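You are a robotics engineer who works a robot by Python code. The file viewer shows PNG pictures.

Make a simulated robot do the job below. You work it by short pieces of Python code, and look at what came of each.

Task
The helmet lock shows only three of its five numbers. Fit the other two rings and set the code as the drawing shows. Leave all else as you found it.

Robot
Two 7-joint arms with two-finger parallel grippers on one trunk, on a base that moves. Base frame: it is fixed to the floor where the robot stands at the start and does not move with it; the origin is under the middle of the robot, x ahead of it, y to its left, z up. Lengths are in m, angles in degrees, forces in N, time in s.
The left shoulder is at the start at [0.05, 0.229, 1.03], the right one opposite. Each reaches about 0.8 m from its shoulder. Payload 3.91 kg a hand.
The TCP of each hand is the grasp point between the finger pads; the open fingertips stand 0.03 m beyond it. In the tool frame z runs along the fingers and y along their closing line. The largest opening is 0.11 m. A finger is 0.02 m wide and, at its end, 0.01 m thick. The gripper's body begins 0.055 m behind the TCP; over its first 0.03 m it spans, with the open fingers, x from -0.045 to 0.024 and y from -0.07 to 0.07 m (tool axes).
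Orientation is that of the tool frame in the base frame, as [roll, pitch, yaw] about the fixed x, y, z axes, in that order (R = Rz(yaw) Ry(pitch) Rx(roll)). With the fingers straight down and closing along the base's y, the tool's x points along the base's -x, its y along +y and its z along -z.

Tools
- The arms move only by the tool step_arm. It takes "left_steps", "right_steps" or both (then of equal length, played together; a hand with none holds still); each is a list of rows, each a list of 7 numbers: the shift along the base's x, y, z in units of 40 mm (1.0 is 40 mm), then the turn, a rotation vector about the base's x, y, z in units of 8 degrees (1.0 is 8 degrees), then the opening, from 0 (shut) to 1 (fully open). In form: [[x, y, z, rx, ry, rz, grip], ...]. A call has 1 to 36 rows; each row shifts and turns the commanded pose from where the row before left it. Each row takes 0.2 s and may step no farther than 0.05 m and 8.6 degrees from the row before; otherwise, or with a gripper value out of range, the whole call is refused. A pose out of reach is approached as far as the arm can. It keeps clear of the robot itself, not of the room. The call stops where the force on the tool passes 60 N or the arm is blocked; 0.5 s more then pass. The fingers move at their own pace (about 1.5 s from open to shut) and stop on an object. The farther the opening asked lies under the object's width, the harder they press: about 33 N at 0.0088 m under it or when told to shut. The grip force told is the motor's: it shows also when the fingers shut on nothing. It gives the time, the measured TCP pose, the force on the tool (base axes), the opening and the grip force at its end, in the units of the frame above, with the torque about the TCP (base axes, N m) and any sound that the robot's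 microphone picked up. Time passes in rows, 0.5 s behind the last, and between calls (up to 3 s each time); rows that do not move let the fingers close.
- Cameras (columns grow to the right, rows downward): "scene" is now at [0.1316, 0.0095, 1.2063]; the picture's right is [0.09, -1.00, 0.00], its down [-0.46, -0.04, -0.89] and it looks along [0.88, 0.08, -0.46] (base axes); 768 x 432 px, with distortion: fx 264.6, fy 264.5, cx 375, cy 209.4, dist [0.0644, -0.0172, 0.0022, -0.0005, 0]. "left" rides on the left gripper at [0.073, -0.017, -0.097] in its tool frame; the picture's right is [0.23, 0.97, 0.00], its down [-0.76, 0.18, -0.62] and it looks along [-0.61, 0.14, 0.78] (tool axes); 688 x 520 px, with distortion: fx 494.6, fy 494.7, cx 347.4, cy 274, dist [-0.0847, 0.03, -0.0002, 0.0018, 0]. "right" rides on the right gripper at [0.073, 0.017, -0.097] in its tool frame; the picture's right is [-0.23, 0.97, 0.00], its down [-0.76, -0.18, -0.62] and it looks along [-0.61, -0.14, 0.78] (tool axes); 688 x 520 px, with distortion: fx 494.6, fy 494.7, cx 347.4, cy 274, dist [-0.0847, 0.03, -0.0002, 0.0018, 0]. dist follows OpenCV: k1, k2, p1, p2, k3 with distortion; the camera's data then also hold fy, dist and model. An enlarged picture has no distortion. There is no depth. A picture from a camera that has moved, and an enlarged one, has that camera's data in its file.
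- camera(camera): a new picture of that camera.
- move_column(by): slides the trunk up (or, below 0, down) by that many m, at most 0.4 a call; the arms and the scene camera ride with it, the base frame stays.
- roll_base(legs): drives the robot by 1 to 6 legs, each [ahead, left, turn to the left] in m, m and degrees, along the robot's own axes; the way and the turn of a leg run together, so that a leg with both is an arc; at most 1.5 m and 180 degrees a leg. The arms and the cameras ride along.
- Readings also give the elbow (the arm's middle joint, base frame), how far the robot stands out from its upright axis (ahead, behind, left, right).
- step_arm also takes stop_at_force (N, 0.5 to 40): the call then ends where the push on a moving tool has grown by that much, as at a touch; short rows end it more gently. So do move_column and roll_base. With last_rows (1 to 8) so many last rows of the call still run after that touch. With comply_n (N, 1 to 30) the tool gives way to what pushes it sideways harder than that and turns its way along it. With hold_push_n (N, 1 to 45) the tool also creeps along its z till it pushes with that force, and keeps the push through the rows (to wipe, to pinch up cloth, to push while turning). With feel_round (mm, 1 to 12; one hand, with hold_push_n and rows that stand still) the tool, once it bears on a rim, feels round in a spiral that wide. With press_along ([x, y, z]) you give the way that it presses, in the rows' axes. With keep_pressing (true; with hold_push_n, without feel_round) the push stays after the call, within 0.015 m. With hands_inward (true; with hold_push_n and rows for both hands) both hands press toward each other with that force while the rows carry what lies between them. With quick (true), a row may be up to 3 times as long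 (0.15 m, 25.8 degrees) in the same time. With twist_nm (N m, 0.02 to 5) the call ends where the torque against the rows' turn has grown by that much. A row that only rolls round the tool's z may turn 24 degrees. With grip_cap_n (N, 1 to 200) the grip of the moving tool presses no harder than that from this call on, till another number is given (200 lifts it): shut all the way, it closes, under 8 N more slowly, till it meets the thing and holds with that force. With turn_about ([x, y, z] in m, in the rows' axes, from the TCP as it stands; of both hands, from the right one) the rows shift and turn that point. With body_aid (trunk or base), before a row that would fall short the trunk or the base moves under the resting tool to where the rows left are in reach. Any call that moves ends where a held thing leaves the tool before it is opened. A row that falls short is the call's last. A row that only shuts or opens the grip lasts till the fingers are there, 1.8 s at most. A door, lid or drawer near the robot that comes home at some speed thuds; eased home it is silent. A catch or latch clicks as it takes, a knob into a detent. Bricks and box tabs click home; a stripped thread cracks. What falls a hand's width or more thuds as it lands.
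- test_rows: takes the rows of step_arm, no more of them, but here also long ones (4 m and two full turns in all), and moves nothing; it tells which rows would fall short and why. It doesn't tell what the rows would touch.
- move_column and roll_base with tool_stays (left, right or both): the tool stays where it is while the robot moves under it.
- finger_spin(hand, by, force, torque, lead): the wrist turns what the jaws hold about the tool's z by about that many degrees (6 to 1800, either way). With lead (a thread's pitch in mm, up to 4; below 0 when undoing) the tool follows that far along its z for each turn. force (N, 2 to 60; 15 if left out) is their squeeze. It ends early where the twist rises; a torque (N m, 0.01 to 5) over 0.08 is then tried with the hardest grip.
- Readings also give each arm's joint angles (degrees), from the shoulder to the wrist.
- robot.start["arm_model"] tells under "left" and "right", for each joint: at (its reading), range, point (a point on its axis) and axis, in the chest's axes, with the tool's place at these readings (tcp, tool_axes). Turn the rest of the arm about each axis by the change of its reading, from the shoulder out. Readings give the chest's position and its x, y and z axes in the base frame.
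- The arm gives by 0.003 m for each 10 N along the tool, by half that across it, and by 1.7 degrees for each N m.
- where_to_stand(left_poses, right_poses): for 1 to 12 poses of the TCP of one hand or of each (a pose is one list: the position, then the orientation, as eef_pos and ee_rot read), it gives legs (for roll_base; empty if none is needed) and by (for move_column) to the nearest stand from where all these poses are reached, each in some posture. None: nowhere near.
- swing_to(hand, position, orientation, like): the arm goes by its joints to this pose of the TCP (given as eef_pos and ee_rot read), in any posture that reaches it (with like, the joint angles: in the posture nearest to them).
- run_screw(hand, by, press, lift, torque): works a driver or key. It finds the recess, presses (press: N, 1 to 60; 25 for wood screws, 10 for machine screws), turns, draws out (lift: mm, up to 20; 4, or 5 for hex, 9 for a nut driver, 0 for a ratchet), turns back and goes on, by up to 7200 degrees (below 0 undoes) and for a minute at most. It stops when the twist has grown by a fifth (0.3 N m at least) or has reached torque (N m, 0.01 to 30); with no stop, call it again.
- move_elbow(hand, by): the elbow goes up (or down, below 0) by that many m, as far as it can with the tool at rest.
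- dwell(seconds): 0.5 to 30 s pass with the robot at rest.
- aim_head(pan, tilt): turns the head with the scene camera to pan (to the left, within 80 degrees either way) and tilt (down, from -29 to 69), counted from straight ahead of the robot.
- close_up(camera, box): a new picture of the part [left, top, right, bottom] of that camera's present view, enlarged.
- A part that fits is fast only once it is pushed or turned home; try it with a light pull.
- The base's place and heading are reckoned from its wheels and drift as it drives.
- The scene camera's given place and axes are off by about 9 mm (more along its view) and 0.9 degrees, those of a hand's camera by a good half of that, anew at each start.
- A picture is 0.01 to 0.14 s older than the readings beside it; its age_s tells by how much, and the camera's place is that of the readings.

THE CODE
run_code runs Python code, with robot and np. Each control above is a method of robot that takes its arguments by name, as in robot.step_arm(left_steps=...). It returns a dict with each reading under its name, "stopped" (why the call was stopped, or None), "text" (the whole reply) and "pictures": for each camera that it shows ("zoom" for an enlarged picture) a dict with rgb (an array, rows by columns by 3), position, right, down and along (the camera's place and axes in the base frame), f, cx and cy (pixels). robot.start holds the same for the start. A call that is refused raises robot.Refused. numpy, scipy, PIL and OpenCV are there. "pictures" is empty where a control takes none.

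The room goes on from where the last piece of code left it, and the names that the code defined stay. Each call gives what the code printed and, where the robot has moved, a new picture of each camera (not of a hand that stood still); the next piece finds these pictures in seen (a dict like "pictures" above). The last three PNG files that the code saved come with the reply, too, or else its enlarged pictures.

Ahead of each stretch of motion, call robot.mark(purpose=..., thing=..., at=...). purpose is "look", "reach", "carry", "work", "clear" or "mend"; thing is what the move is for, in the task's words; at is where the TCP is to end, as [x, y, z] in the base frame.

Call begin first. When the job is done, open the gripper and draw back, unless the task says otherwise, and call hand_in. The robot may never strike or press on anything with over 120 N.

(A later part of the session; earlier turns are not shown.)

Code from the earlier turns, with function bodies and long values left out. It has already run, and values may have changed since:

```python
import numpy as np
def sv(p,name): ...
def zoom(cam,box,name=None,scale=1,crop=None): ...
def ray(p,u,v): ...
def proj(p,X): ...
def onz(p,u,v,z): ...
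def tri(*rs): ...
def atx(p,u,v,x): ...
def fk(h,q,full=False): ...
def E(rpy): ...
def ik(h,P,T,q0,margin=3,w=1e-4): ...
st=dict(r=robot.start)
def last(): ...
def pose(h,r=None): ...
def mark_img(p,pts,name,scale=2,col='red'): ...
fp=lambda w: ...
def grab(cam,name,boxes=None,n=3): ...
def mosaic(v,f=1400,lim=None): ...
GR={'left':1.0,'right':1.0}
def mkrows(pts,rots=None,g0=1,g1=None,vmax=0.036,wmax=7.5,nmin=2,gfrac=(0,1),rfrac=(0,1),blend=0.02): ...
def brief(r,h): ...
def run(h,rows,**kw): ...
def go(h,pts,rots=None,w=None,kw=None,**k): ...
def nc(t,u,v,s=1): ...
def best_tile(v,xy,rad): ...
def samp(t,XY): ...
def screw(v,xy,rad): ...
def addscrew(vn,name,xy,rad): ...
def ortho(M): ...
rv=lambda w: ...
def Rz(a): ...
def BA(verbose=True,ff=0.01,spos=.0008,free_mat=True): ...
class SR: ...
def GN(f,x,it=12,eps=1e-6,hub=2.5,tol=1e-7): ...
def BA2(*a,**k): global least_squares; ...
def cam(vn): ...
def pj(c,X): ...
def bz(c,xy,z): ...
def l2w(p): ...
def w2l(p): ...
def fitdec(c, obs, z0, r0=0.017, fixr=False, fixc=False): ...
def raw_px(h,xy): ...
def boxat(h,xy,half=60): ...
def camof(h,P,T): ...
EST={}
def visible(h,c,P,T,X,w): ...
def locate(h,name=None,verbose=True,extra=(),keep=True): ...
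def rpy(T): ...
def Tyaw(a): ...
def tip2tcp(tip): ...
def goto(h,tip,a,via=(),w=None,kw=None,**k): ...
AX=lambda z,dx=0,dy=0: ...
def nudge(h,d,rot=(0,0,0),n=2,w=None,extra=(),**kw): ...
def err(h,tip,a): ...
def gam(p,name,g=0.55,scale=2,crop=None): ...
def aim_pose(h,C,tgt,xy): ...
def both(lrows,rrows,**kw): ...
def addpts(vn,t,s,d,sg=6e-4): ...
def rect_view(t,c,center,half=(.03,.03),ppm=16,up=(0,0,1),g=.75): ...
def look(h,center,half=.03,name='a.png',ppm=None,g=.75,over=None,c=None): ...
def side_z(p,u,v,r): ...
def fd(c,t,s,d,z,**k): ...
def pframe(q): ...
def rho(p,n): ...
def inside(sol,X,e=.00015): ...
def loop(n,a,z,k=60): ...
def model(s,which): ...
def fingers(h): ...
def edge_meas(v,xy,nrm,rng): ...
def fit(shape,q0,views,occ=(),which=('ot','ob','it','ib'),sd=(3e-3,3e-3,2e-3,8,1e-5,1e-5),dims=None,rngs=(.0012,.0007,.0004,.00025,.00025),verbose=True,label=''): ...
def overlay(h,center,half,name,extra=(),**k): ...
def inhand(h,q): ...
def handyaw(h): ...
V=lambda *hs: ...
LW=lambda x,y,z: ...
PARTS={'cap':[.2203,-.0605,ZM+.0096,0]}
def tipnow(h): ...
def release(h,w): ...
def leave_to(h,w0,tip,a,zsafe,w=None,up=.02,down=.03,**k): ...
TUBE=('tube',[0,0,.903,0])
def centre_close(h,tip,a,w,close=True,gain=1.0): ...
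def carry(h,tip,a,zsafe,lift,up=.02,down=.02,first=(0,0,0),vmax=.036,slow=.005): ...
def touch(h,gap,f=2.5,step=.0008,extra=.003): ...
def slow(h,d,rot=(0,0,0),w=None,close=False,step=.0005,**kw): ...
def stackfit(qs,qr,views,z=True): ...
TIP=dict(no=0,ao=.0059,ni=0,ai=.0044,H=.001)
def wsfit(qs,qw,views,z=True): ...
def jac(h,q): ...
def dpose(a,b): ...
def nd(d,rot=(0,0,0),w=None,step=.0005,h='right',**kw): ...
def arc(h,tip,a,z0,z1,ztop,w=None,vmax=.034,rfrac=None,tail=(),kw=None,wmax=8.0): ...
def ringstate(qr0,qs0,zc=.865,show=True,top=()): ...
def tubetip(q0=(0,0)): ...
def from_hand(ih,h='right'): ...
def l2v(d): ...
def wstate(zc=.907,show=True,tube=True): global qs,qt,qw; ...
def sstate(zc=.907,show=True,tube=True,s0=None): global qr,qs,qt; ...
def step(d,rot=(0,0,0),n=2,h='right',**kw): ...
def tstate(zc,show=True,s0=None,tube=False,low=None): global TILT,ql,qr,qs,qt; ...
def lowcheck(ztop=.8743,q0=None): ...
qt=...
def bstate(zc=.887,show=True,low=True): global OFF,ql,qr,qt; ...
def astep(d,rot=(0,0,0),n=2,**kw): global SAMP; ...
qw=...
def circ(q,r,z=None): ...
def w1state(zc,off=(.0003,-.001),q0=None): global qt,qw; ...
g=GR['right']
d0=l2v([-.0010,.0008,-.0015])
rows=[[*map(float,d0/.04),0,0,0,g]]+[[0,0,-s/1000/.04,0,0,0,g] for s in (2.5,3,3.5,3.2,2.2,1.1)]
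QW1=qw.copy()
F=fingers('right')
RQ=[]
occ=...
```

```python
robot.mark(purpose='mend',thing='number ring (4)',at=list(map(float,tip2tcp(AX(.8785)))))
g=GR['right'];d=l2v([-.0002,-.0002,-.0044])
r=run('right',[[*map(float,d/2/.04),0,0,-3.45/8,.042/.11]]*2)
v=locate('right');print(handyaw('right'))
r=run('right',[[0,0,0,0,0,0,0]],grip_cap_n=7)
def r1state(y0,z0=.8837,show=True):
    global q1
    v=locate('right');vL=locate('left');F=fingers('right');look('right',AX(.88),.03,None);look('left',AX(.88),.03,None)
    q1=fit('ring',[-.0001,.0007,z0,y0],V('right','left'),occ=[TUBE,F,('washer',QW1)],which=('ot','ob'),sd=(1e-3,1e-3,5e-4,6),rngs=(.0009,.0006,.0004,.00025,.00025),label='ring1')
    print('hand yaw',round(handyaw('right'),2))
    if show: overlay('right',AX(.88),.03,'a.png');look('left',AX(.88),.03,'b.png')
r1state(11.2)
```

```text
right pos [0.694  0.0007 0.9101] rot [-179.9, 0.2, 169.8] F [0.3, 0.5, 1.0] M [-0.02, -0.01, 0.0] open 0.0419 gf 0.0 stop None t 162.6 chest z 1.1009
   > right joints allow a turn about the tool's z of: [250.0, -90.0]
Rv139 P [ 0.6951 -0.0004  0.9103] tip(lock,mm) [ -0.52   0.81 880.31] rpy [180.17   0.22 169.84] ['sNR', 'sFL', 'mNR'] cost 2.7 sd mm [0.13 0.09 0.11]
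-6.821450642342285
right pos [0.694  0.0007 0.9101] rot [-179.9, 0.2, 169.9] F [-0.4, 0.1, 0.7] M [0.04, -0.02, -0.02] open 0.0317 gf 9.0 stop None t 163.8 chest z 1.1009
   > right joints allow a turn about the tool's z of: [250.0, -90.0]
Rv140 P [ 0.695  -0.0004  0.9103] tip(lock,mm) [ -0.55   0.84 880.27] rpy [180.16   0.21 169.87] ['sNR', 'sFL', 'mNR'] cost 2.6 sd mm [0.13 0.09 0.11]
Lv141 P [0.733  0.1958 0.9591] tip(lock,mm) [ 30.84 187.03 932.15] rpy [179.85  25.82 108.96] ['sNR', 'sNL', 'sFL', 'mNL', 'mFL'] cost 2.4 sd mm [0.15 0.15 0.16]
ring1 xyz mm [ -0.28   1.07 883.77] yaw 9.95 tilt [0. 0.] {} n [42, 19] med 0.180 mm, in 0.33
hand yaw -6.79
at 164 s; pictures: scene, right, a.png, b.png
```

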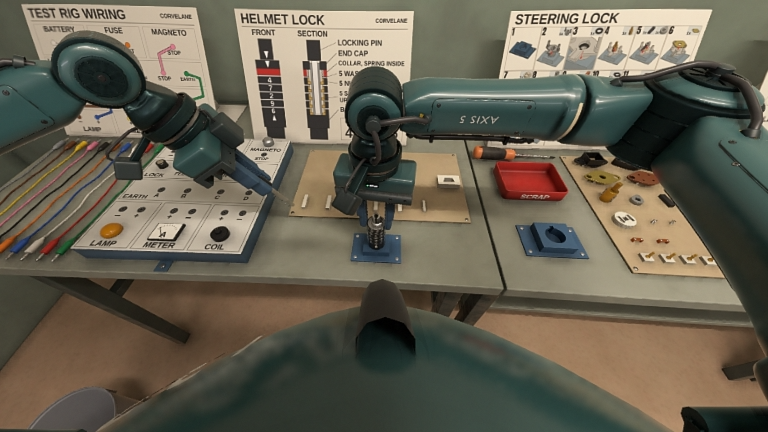

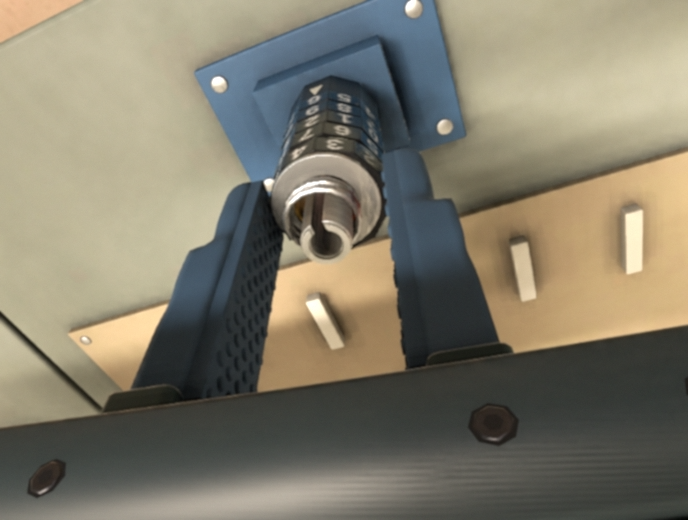

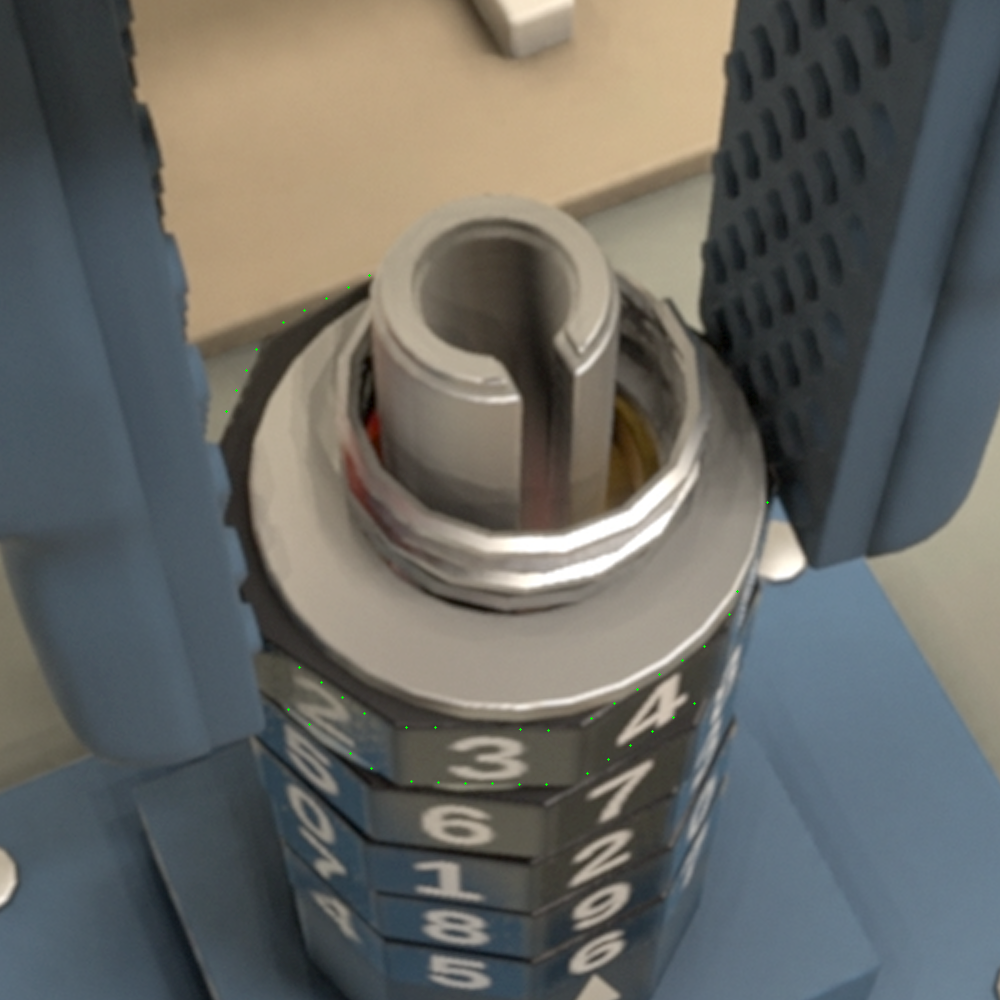

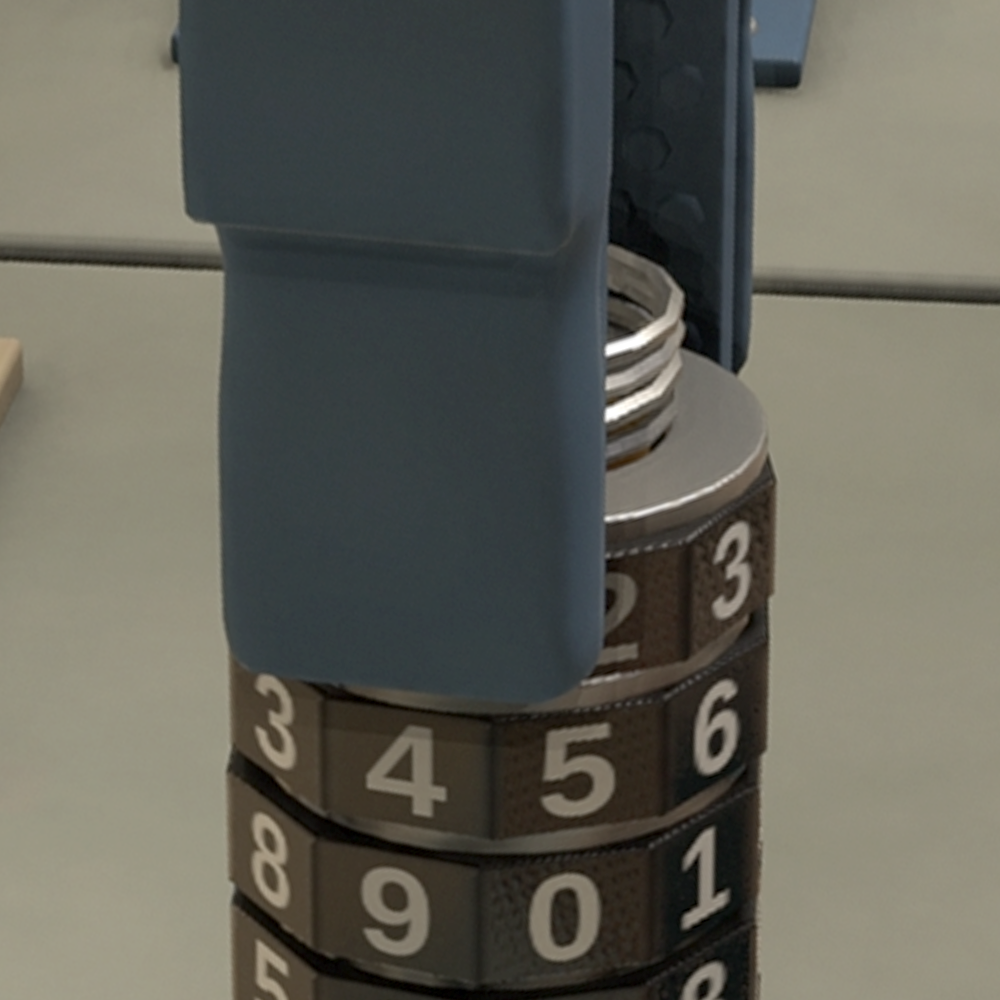

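```python
g=0
rows=[[0,0,.0014/.04,0,0,0,g],[0,0,0,0,0,-4.2/8,g],[0,0,0,0,0,-4.2/8,g],[0,0,0,0,0,-4.1/8,g],[0,0,0,0,0,0,g],[0,0,0,0,0,2.2/8,g],[0,0,-.0005/.04,0,0,2.2/8,g]]
r=run('right',rows)
r1state(3.1,.8845)
```

```text
right pos [ 0.6979 -0.0005  0.9113] rot [179.9, 0.0, 161.5] F [0.0, 0.0, -0.8] M [0.05, -0.02, 0.03] open 0.0316 gf 8.8 stop None t 165.5 chest z 1.1009
   > right joints allow a turn about the tool's z of: [240.0, -90.0]
Rv142 P [ 0.6969 -0.0013  0.9112] tip(lock,mm) [  1.23   0.11 881.21] rpy [180.13   0.02 161.51] ['sNR', 'sFL', 'mNR'] cost 5.3 sd mm [0.14 0.1  0.11]
Lv143 P [0.733  0.1959 0.9591] tip(lock,mm) [ 30.83 187.06 932.15] rpy [179.85  25.82 108.96] ['sNR', 'sNL', 'sFL', 'mNL', 'mFL'] cost 2.6 sd mm [0.15 0.15 0.16]
ring1 xyz mm [  0.1    1.22 884.7 ] yaw 3.97 tilt [0. 0.] {} n [41, 16] med 0.072 mm, in 0.56
hand yaw -15.15
at 166 s; pictures: scene, right, a.png, b.png
```

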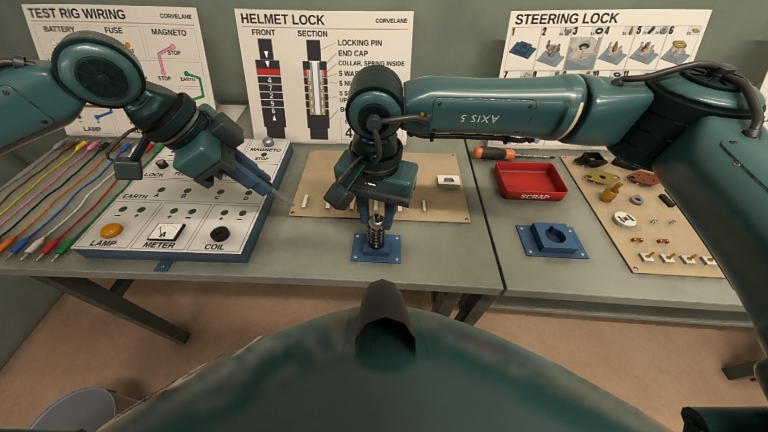

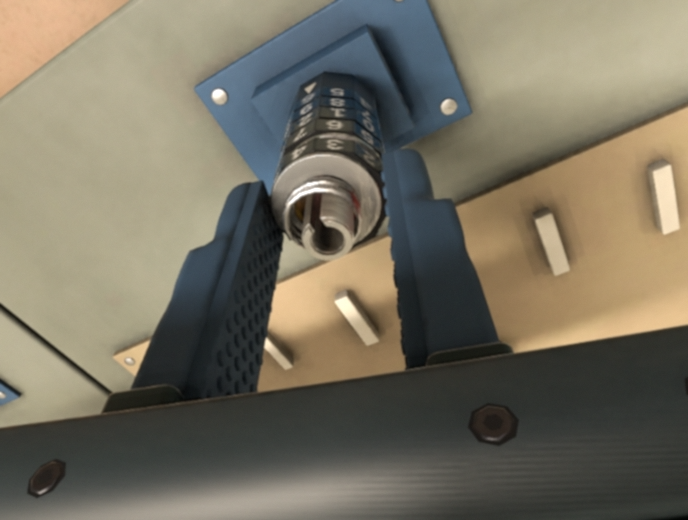

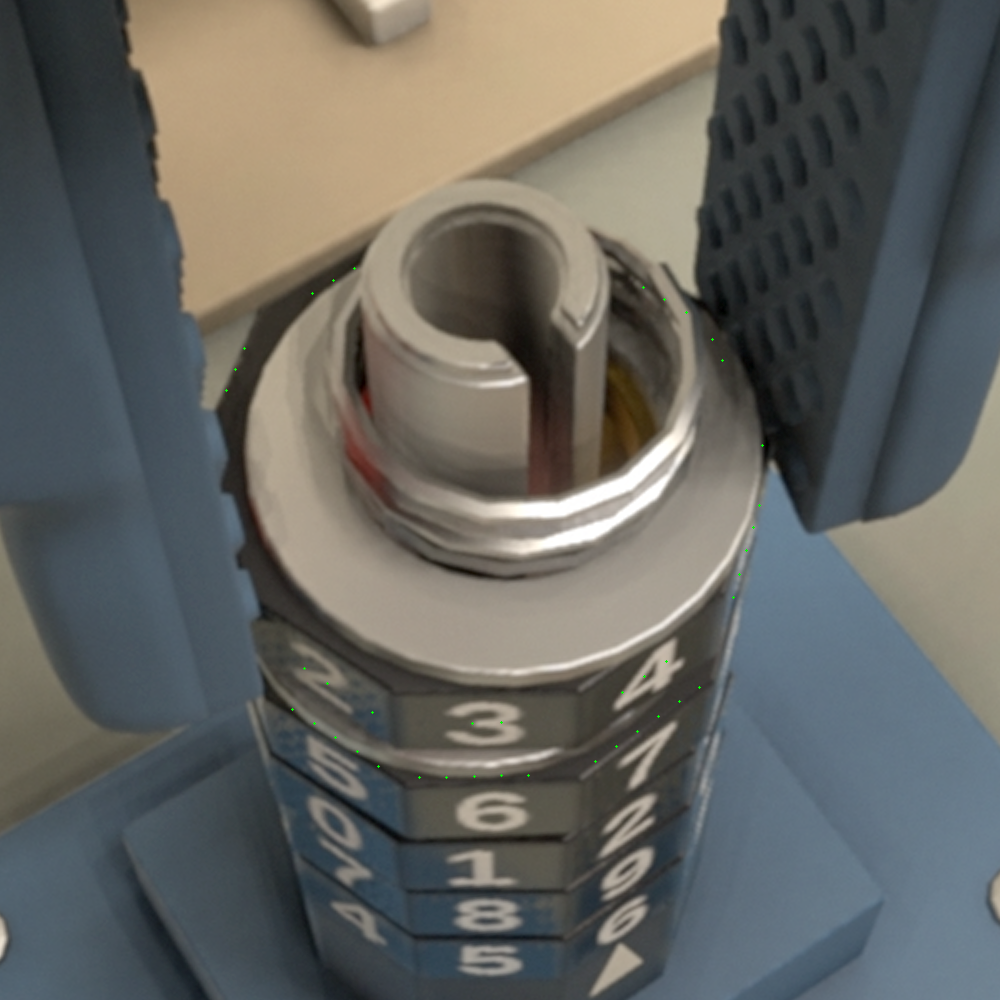

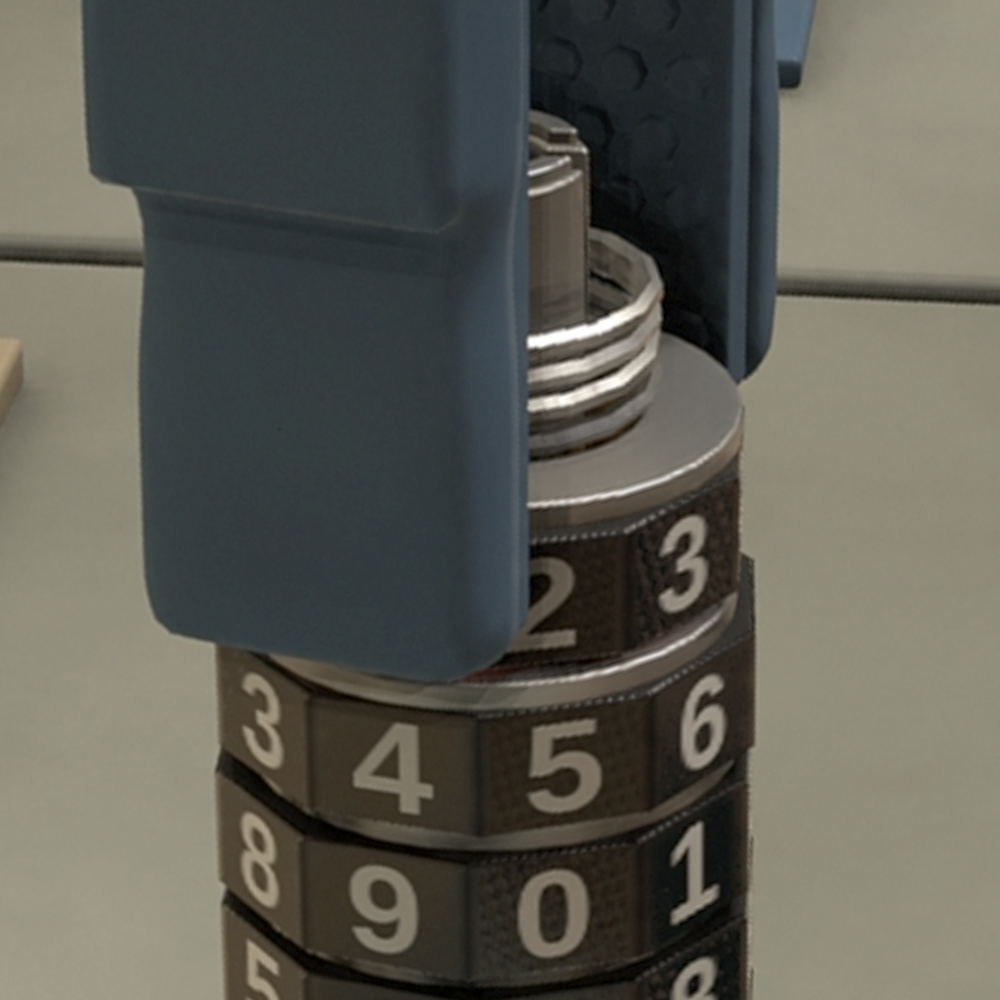

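```python
r=step([-1.3,.6,-.3],n=1)
v=locate('right')
robot.mark(purpose='clear',thing='number ring (4)',at=list(map(float,EST['right'][0])))
release('right',.045)
w1state(.888,q0=[-.0008,.0002,.8853,0]);QW1=qw.copy()
r1state(3.1,.8837,show=False)
q2=fit('ring',RQ[1],V('right','left'),occ=[TUBE,fingers('right'),('washer',QW1),('ring',q1)],which=('ot','ob'),sd=(1e-3,1e-3,2e-4,6),rngs=(.0009,.0006,.0004,.00025,.00025),label='ring2')
```

```text
right pos [ 0.6953 -0.0002  0.91  ] rot [179.9, 0.1, 161.5] F [0.2, -0.4, 0.2] M [0.0, 0.02, -0.01] open 0.0316 gf 9.1 stop None t 165.9 chest z 1.1009
   > right joints allow a turn about the tool's z of: [240.0, -90.0]
Rv144 P [ 0.6958 -0.0003  0.9103] tip(lock,mm) [  0.16   1.   880.34] rpy [180.14   0.09 161.47] ['sNR', 'sFL', 'mNR'] cost 4.3 sd mm [0.13 0.1  0.11]
right pos [ 0.6953 -0.0001  0.9099] rot [179.9, 0.1, 161.5] F [-0.9, 0.3, -0.4] M [0.0, 0.03, 0.02] open 0.0446 gf 0.0 stop None t 166.5 chest z 1.1009
   > right joints allow a turn about the tool's z of: [240.0, -90.0]
Rv145 P [ 0.6958 -0.0005  0.9103] tip(lock,mm) [  0.14   0.9  880.27] rpy [180.07   0.06 161.51] ['sNR', 'sFL'] cost 2.9 sd mm [0.15 0.15 0.12]
Lv146 P [0.733  0.1958 0.9592] tip(lock,mm) [ 30.81 187.03 932.16] rpy [179.85  25.81 108.96] ['sNR', 'sNL', 'sFL', 'mNR', 'mNL', 'mFL'] cost 3.2 sd mm [0.15 0.13 0.15]
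washer xyz mm [ -0.7    0.04 885.27] yaw -0.00 tilt [0.3  0.76] {} n [64, 35] med 0.059 mm, in 0.69
(array([ 0.58, -1.06, -5.  ]), 15.15)
tube tip xyz mm [ -0.13   0.21 902.8 ] yaw -0.00 tilt [0. 0.] {} n [100] med 0.052 mm, in 0.88
Rv147 P [ 0.6958 -0.0005  0.9103] tip(lock,mm) [  0.13   0.9  880.29] rpy [180.07   0.06 161.5 ] ['sNR', 'sFL'] cost 2.8 sd mm [0.15 0.15 0.12]
Lv148 P [0.733  0.1958 0.9592] tip(lock,mm) [ 30.82 187.03 932.16] rpy [179.86  25.81 108.96] ['sNR', 'sNL', 'sFL', 'mNR', 'mNL', 'mFL'] cost 2.8 sd mm [0.15 0.13 0.15]
ring1 xyz mm [  0.29   0.58 883.7 ] yaw 2.66 tilt [-0.  0.] {} n [55, 23] med 0.072 mm, in 0.59
hand yaw -15.16
ring2 xyz mm [ -0.26   0.92 874.07] yaw 5.11 tilt [0. 0.] {} n [37, 37] med 0.063 mm, in 0.64
at 167 s; pictures: scene, right, a.png, b.png
```

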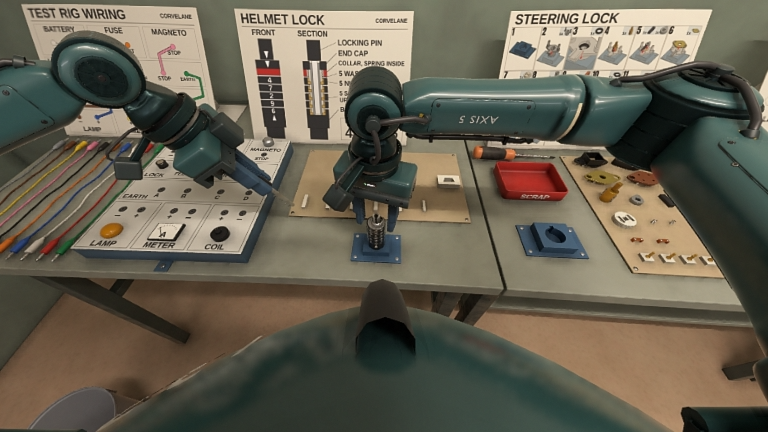

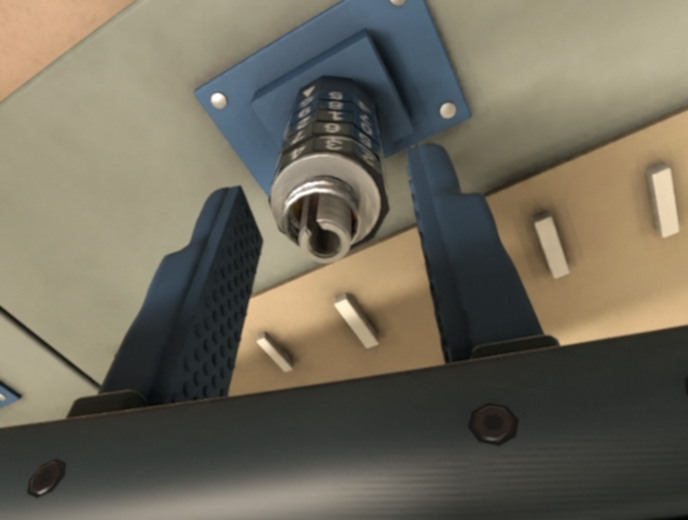

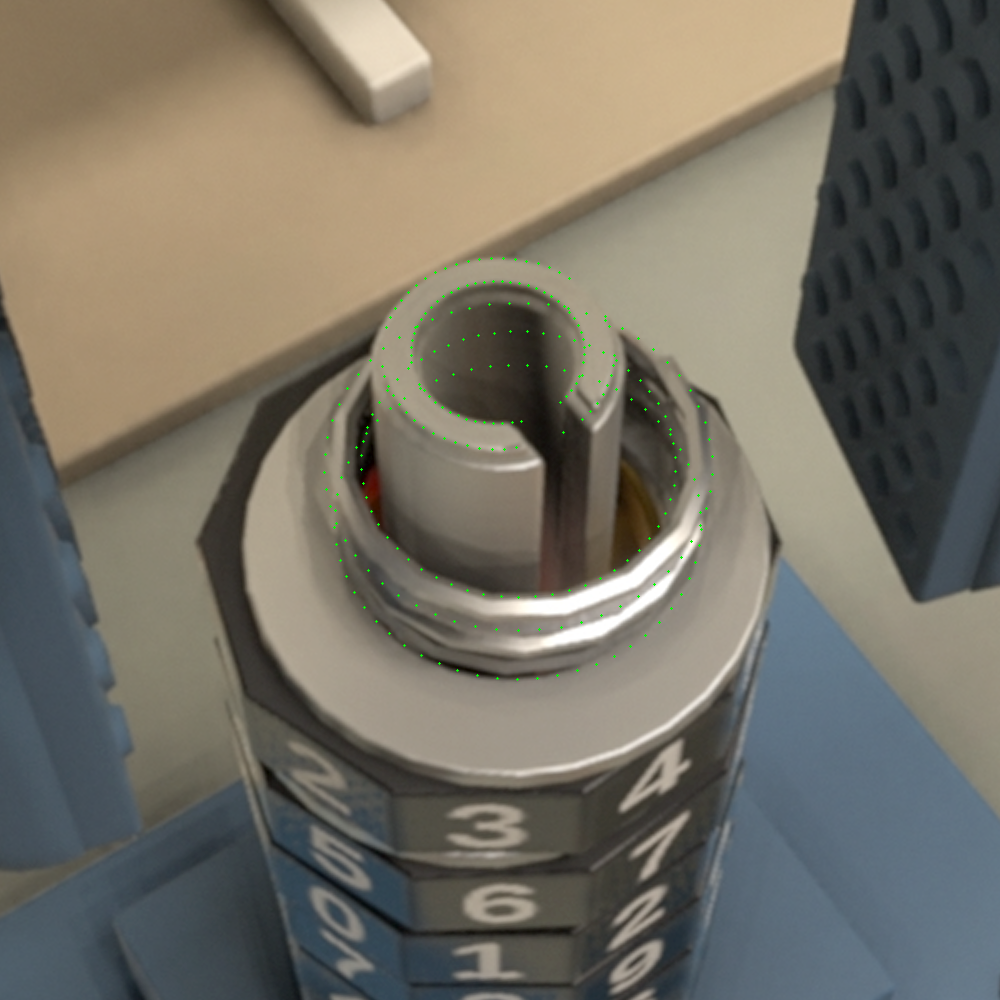

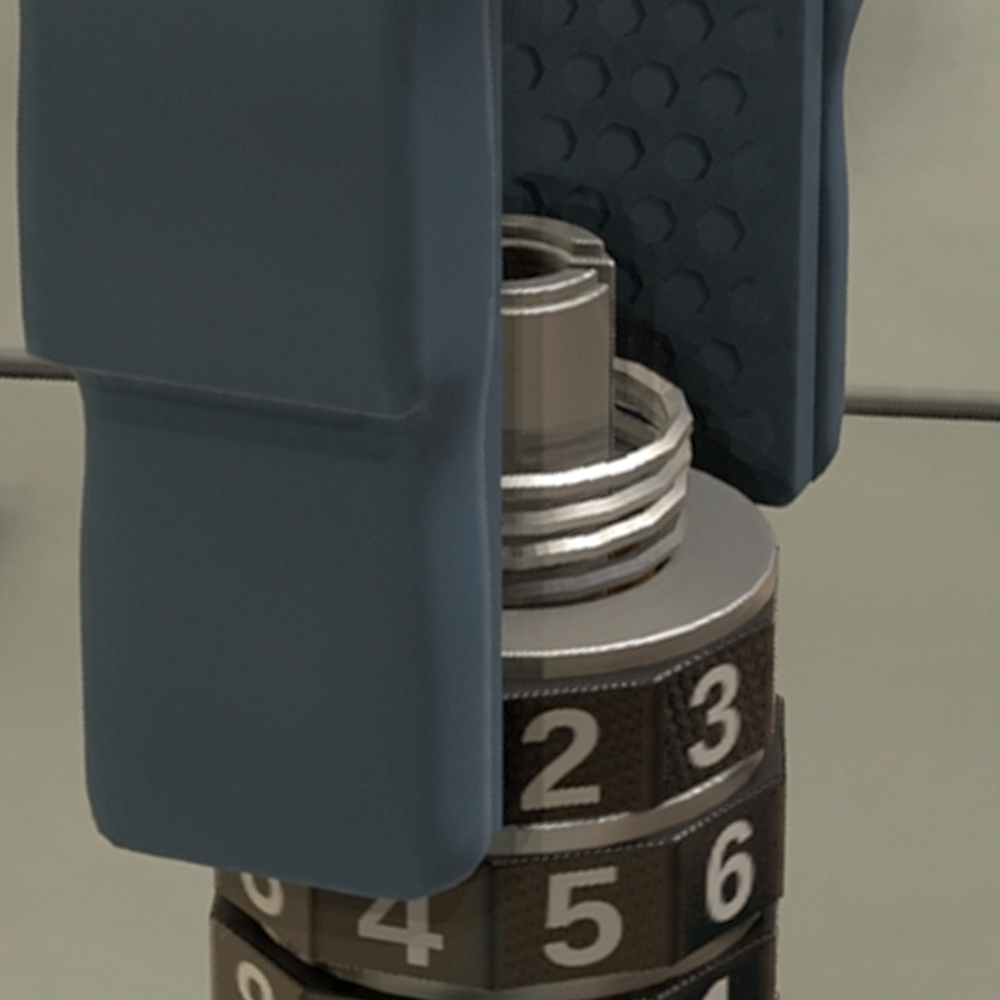

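```python
tgt=LW(*PARTS['collar'][:2],.8072)
robot.mark(purpose='reach',thing='collar',at=list(map(float,tip2tcp(tgt))))
r=arc('right',tgt,-15,.907,.835,(.94,.905),tail=(.003,.0015))
v=locate('right');vL=locate('left');c=LW(.1738,.0033,.809)
look('right',c,.03,None)
qc=fit('collar',PARTS['collar'],V('right'),occ=[fingers('right')],sd=(2e-3,2e-3,1e-3,1e-3),rngs=(.0015,.0009,.0006,.0004,.00025))
print(inhand('right',qc))
overlay('right',c,.03,'a.png')
sp=np.array([-.0004,-.00096,.8853+.0066])
look('left',AX(.89),.022,'b.png',over=[circ(sp,.0106),circ(sp,.0086),circ(sp,.0104,.886)])
```

```text
right pos [ 0.8681 -0.0088  0.8356] rot [179.9, -0.1, 161.9] F [-0.2, -0.2, 0.7] M [0.04, -0.01, 0.02] open 0.0446 gf 0.0 stop None t 169.7 chest z 1.1009
   > right joints allow a turn about the tool's z of: [280.0, -60.0]
Rv149 P [ 0.8683 -0.0089  0.836 ] tip(lock,mm) [172.82   2.57 805.98] rpy [179.94  -0.1  161.92] [] cost 0.5 sd mm [0.57 0.57 0.57]
Lv150 P [0.733  0.1959 0.9591] tip(lock,mm) [ 30.83 187.07 932.12] rpy [179.85  25.82 108.96] ['sNR', 'sNL', 'sFL', 'mNR', 'mNL', 'mFL'] cost 2.6 sd mm [0.15 0.13 0.15]
collar xyz mm [173.17   2.33 812.68] yaw -0.00 tilt [-0. -0.] {} n [168] med 0.044 mm, in 0.93
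(array([-0.39, -0.14, -6.7 ]), 14.74)
at 170 s; pictures: scene, right, a.png, b.png
```

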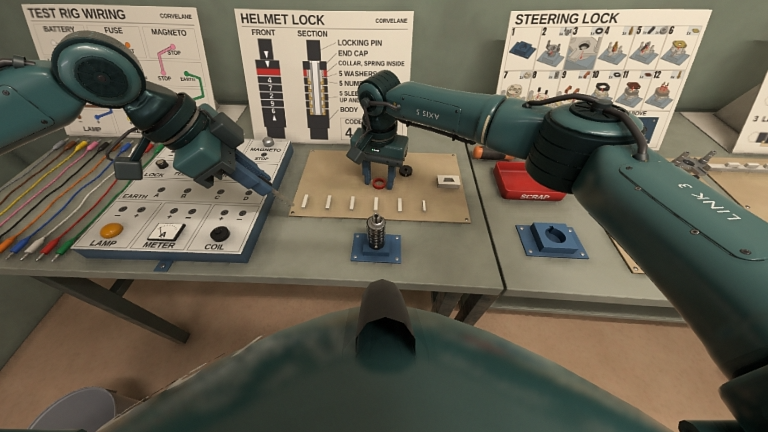

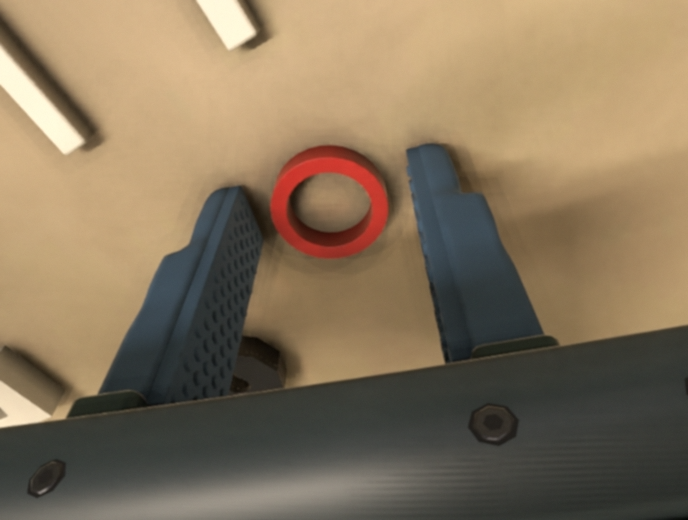

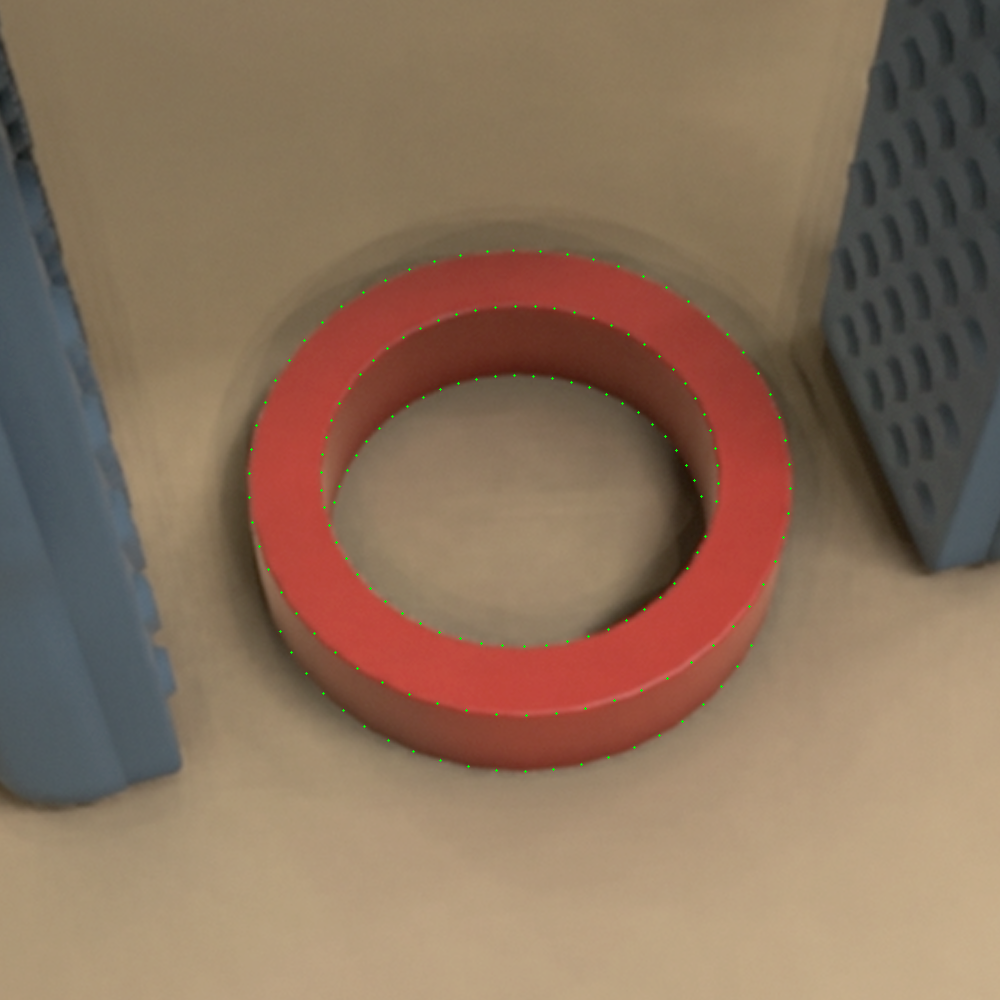

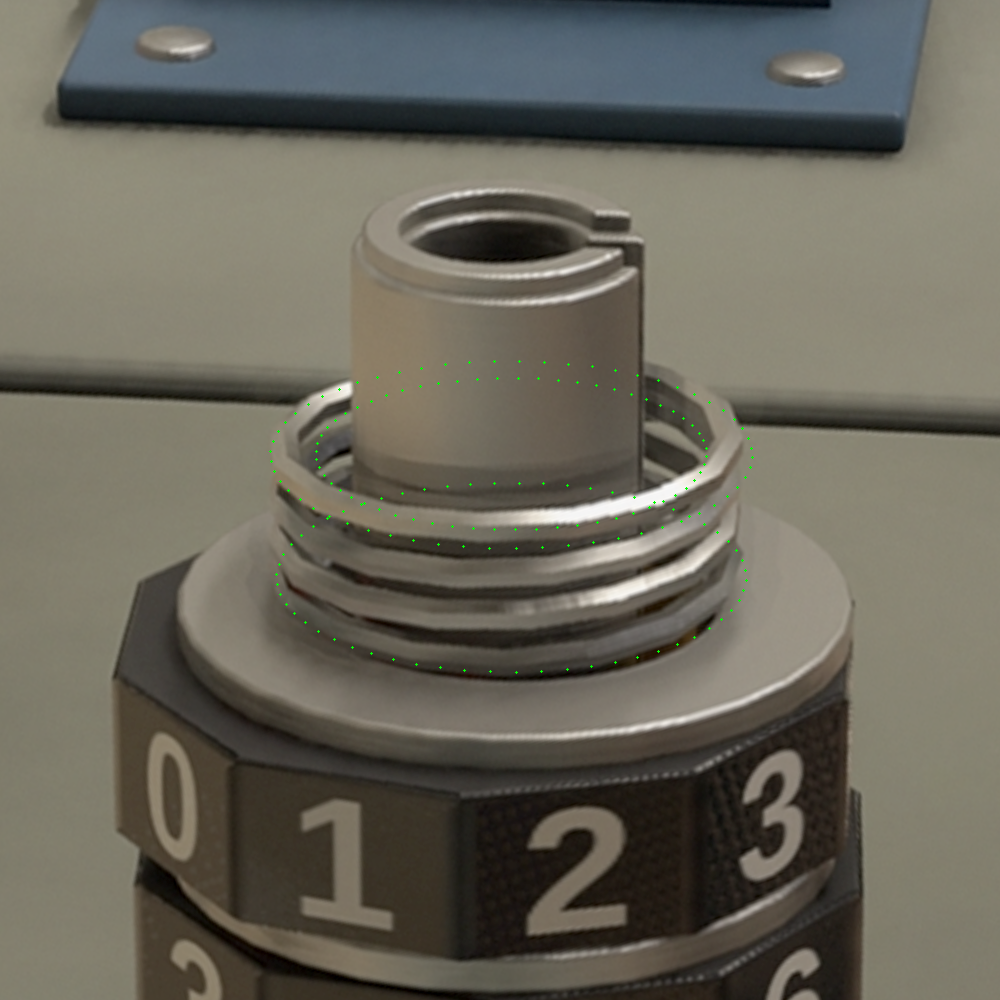

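```python
r=run('right',[[0,0,0,0,0,0,0]],grip_cap_n=20)
v=locate('right');look('right',c,.03,None)
qc=fit('collar',qc,V('right'),occ=[fingers('right')],sd=(2e-3,2e-3,1e-3,1e-3),rngs=(.0009,.0006,.0004,.00025))
IH_c=inhand('right',qc);print(IH_c)
assert 0.029<st['r']['right_opening']<0.033
off=Tyaw(-15)@(IH_c[0]/1000*[1,1,0])
tgt=AX(.8985,-.0004,-.0008)-off
robot.mark(purpose='carry',thing='collar',at=list(map(float,tip2tcp(AX(.8863)))))
r=arc('right',tgt,-15,.83,.913,(.925,.94),vmax=.032,tail=(.003,.0015))
def cstate(zc=.897,sp=(-.0004,-.00096)):
    global qc,qt
    v=locate('right');vL=locate('left');c=AX(zc)
    look('right',c,.03,None);look('left',c,.03,None);F=fingers('right')
    qc=fit('collar',from_hand(IH_c),V('right','left'),occ=[TUBE,F],sd=(1e-3,1e-3,1e-3,1e-3,.02,.02),rngs=(.0009,.0006,.0004,.00025,.00025));print(inhand('right',qc))
    qt=fit(TIP,[-.0001,.0003,.9028,0],V('right'),occ=[('collar',qc)],which=('ot','it'),sd=(1e-3,1e-3,1e-5,1e-3),rngs=(.0006,.0004,.0003,.0002),label='tube tip')
    s=np.r_[sp,.8853+.0066]
    overlay('right',c,.028,'a.png',extra=[circ(s,.0106),circ(s,.0086)]);look('left',c,.028,'b.png')
cstate()
```

```text
right pos [ 0.8681 -0.0091  0.8353] rot [-180.0, 0.0, 161.9] F [1.1, 0.4, 0.0] M [0.0, -0.02, 0.01] open 0.0307 gf 18.6 stop None t 170.7 chest z 1.1009
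   > right joints allow a turn about the tool's z of: [280.0, -60.0]
Rv151 P [ 0.8684 -0.0093  0.8357] tip(lock,mm) [172.88   2.22 805.67] rpy [180.01  -0.05 161.91] [] cost 0.5 sd mm [0.57 0.57 0.57]
collar xyz mm [173.21   2.16 812.74] yaw -0.00 tilt [-0. -0.] {} n [148] med 0.044 mm, in 0.96
(array([-0.33,  0.02, -7.07]), 14.75)
right pos [ 0.6947 -0.0002  0.9296] rot [179.9, 0.2, 161.3] F [0.3, -0.1, -0.2] M [-0.02, 0.02, -0.01] open 0.0307 gf 18.5 stop None t 174.2 chest z 1.1009
   > right joints allow a turn about the tool's z of: [240.0, -90.0]
Rv152 P [ 0.6936 -0.0012  0.9296] tip(lock,mm) [ -1.93   0.08 899.6 ] rpy [179.97   0.16 161.36] ['sNR', 'sFL', 'mNR'] cost 2.8 sd mm [0.16 0.12 0.13]
Lv153 P [0.733  0.1958 0.9592] tip(lock,mm) [ 30.85 187.01 932.19] rpy [179.85  25.82 108.95] ['sNR', 'sNL', 'sFL', 'mNR', 'mNL', 'mFL'] cost 2.8 sd mm [0.15 0.13 0.15]
collar xyz mm [ -1.56  -0.01 906.68] yaw -0.55 tilt [-0.02 -0.06] {} n [150, 53] med 0.057 mm, in 0.68
(array([-0.4 ,  0.02, -7.08]), 14.75)
tube tip xyz mm [ -0.1    0.51 902.8 ] yaw -0.00 tilt [0. 0.] {} n [103] med 0.059 mm, in 0.74
at 174 s; pictures: scene, right, a.png, b.png
```

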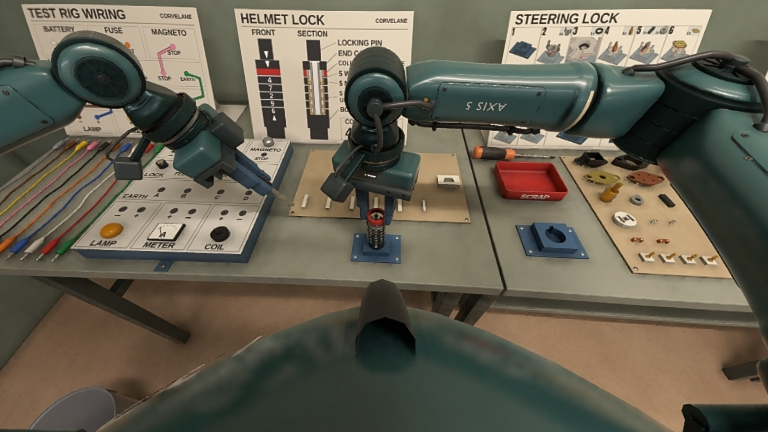

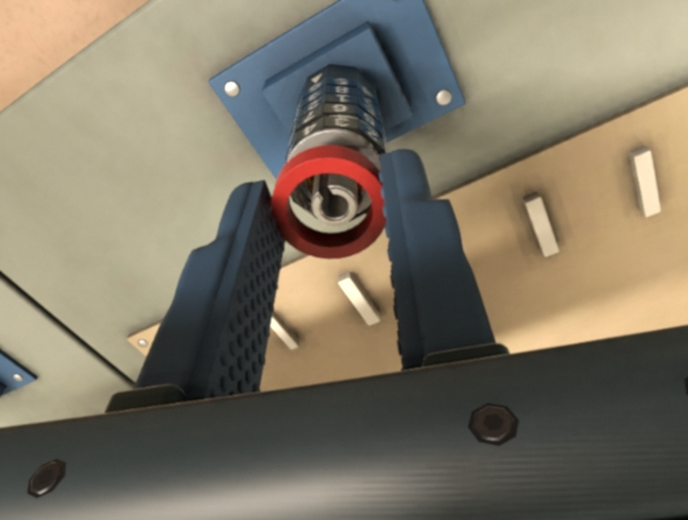

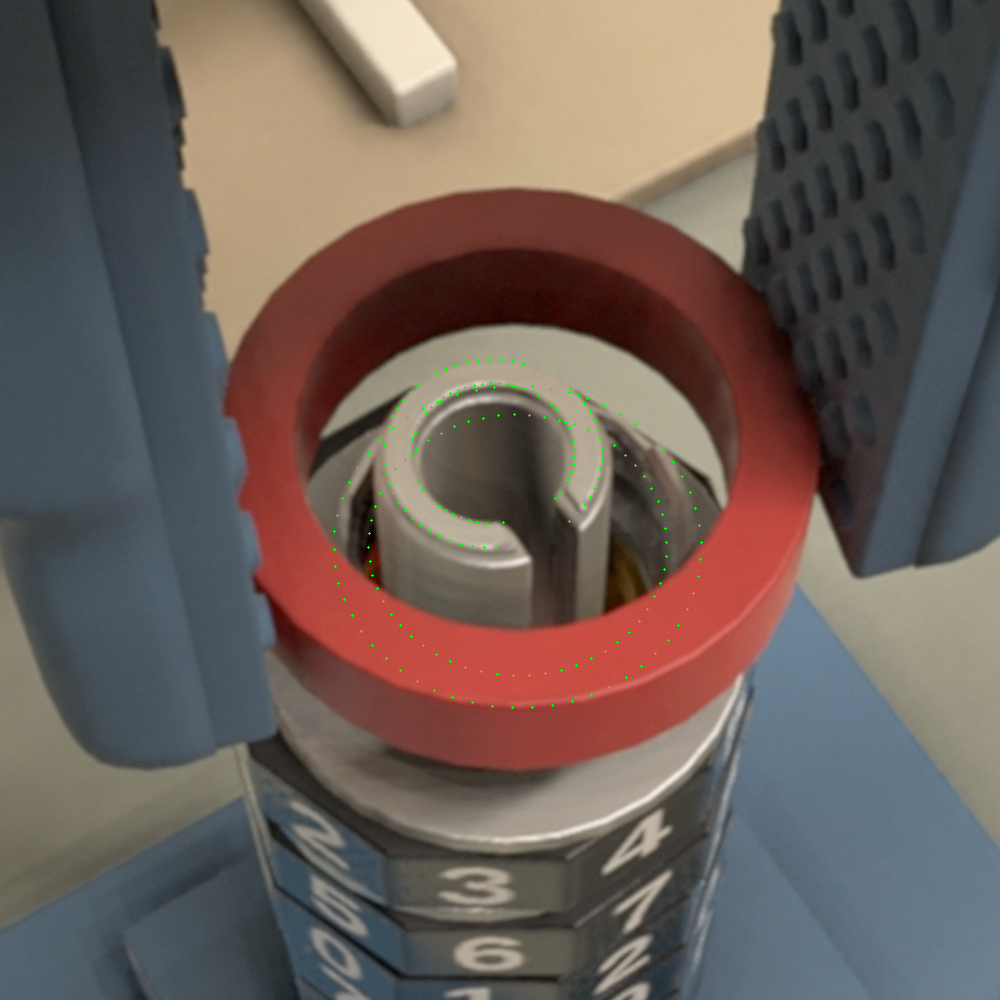

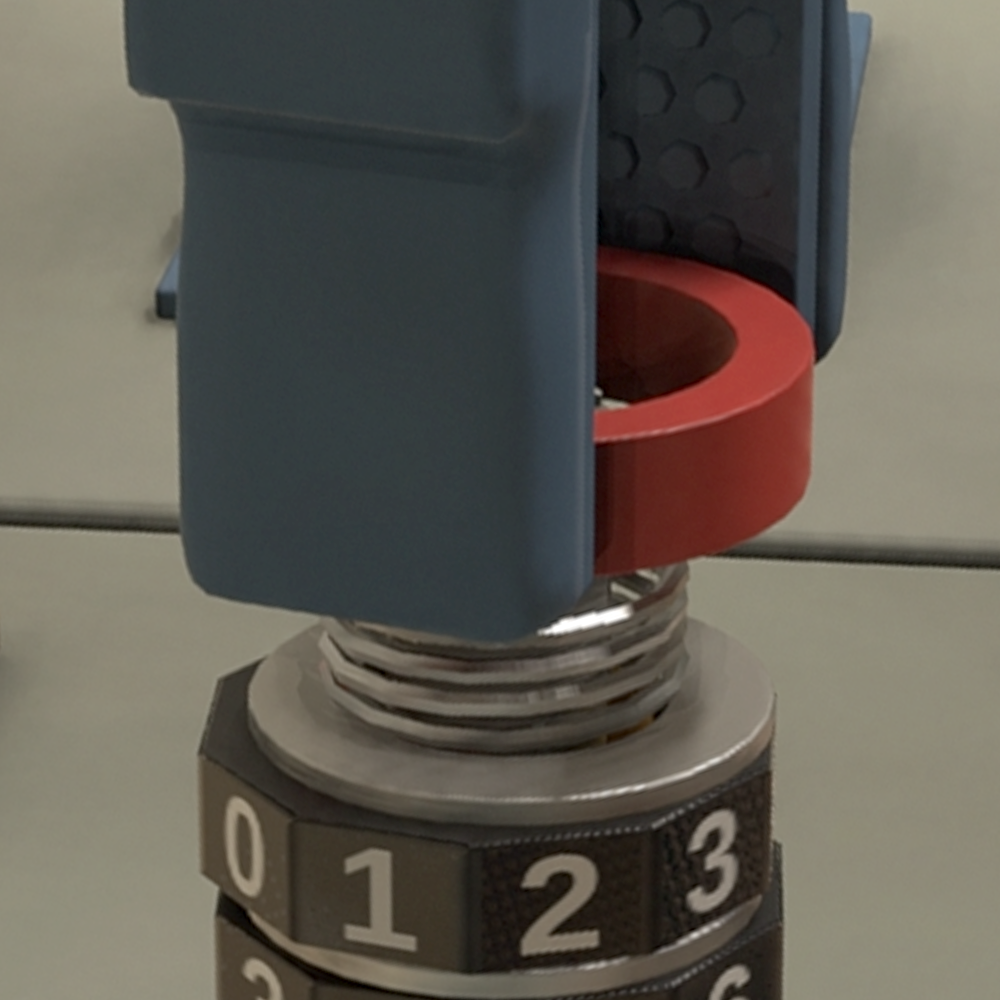

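```python
IH_c=inhand('right',qc)
g=GR['right'];d0=l2v([.001,-.0007,-.0018])
rows=[[*map(float,d0/.04),0,0,0,g]]+[[0,0,-s/1000/.04,0,0,0,g] for s in (2,1.5,1.3,1.3,1.3)]
r=run('right',rows,stop_at_force=3.5)
cstate(.893)
```

```text
right pos [ 0.6958 -0.002   0.9213] rot [179.9, 0.1, 161.3] F [0.2, 0.4, 0.2] M [0.01, 0.04, 0.0] open 0.0307 gf 18.7 stop None t 175.7 chest z 1.1009
   > right joints allow a turn about the tool's z of: [240.0, -90.0]
Rv154 P [ 0.6955 -0.0024  0.9212] tip(lock,mm) [ -0.02  -1.07 891.24] rpy [179.96   0.15 161.38] ['sNR', 'sFL', 'mNR'] cost 1.4 sd mm [0.15 0.11 0.12]
Lv155 P [0.733  0.1958 0.9592] tip(lock,mm) [ 30.89 187.   932.16] rpy [179.86  25.81 108.96] ['sNR', 'sNL', 'sFL', 'mNL', 'mFL'] cost 3.0 sd mm [0.15 0.15 0.16]
collar xyz mm [  0.39  -1.18 898.16] yaw -0.53 tilt [-0.02  0.27] {} n [137, 52] med 0.049 mm, in 0.78
(array([-0.45,  0.  , -6.92]), 14.75)
tube tip xyz mm [ -0.11   0.39 902.8 ] yaw 0.00 tilt [-0. -0.] {} n [104] med 0.096 mm, in 0.53
at 176 s; pictures: scene, right, a.png, b.png
```

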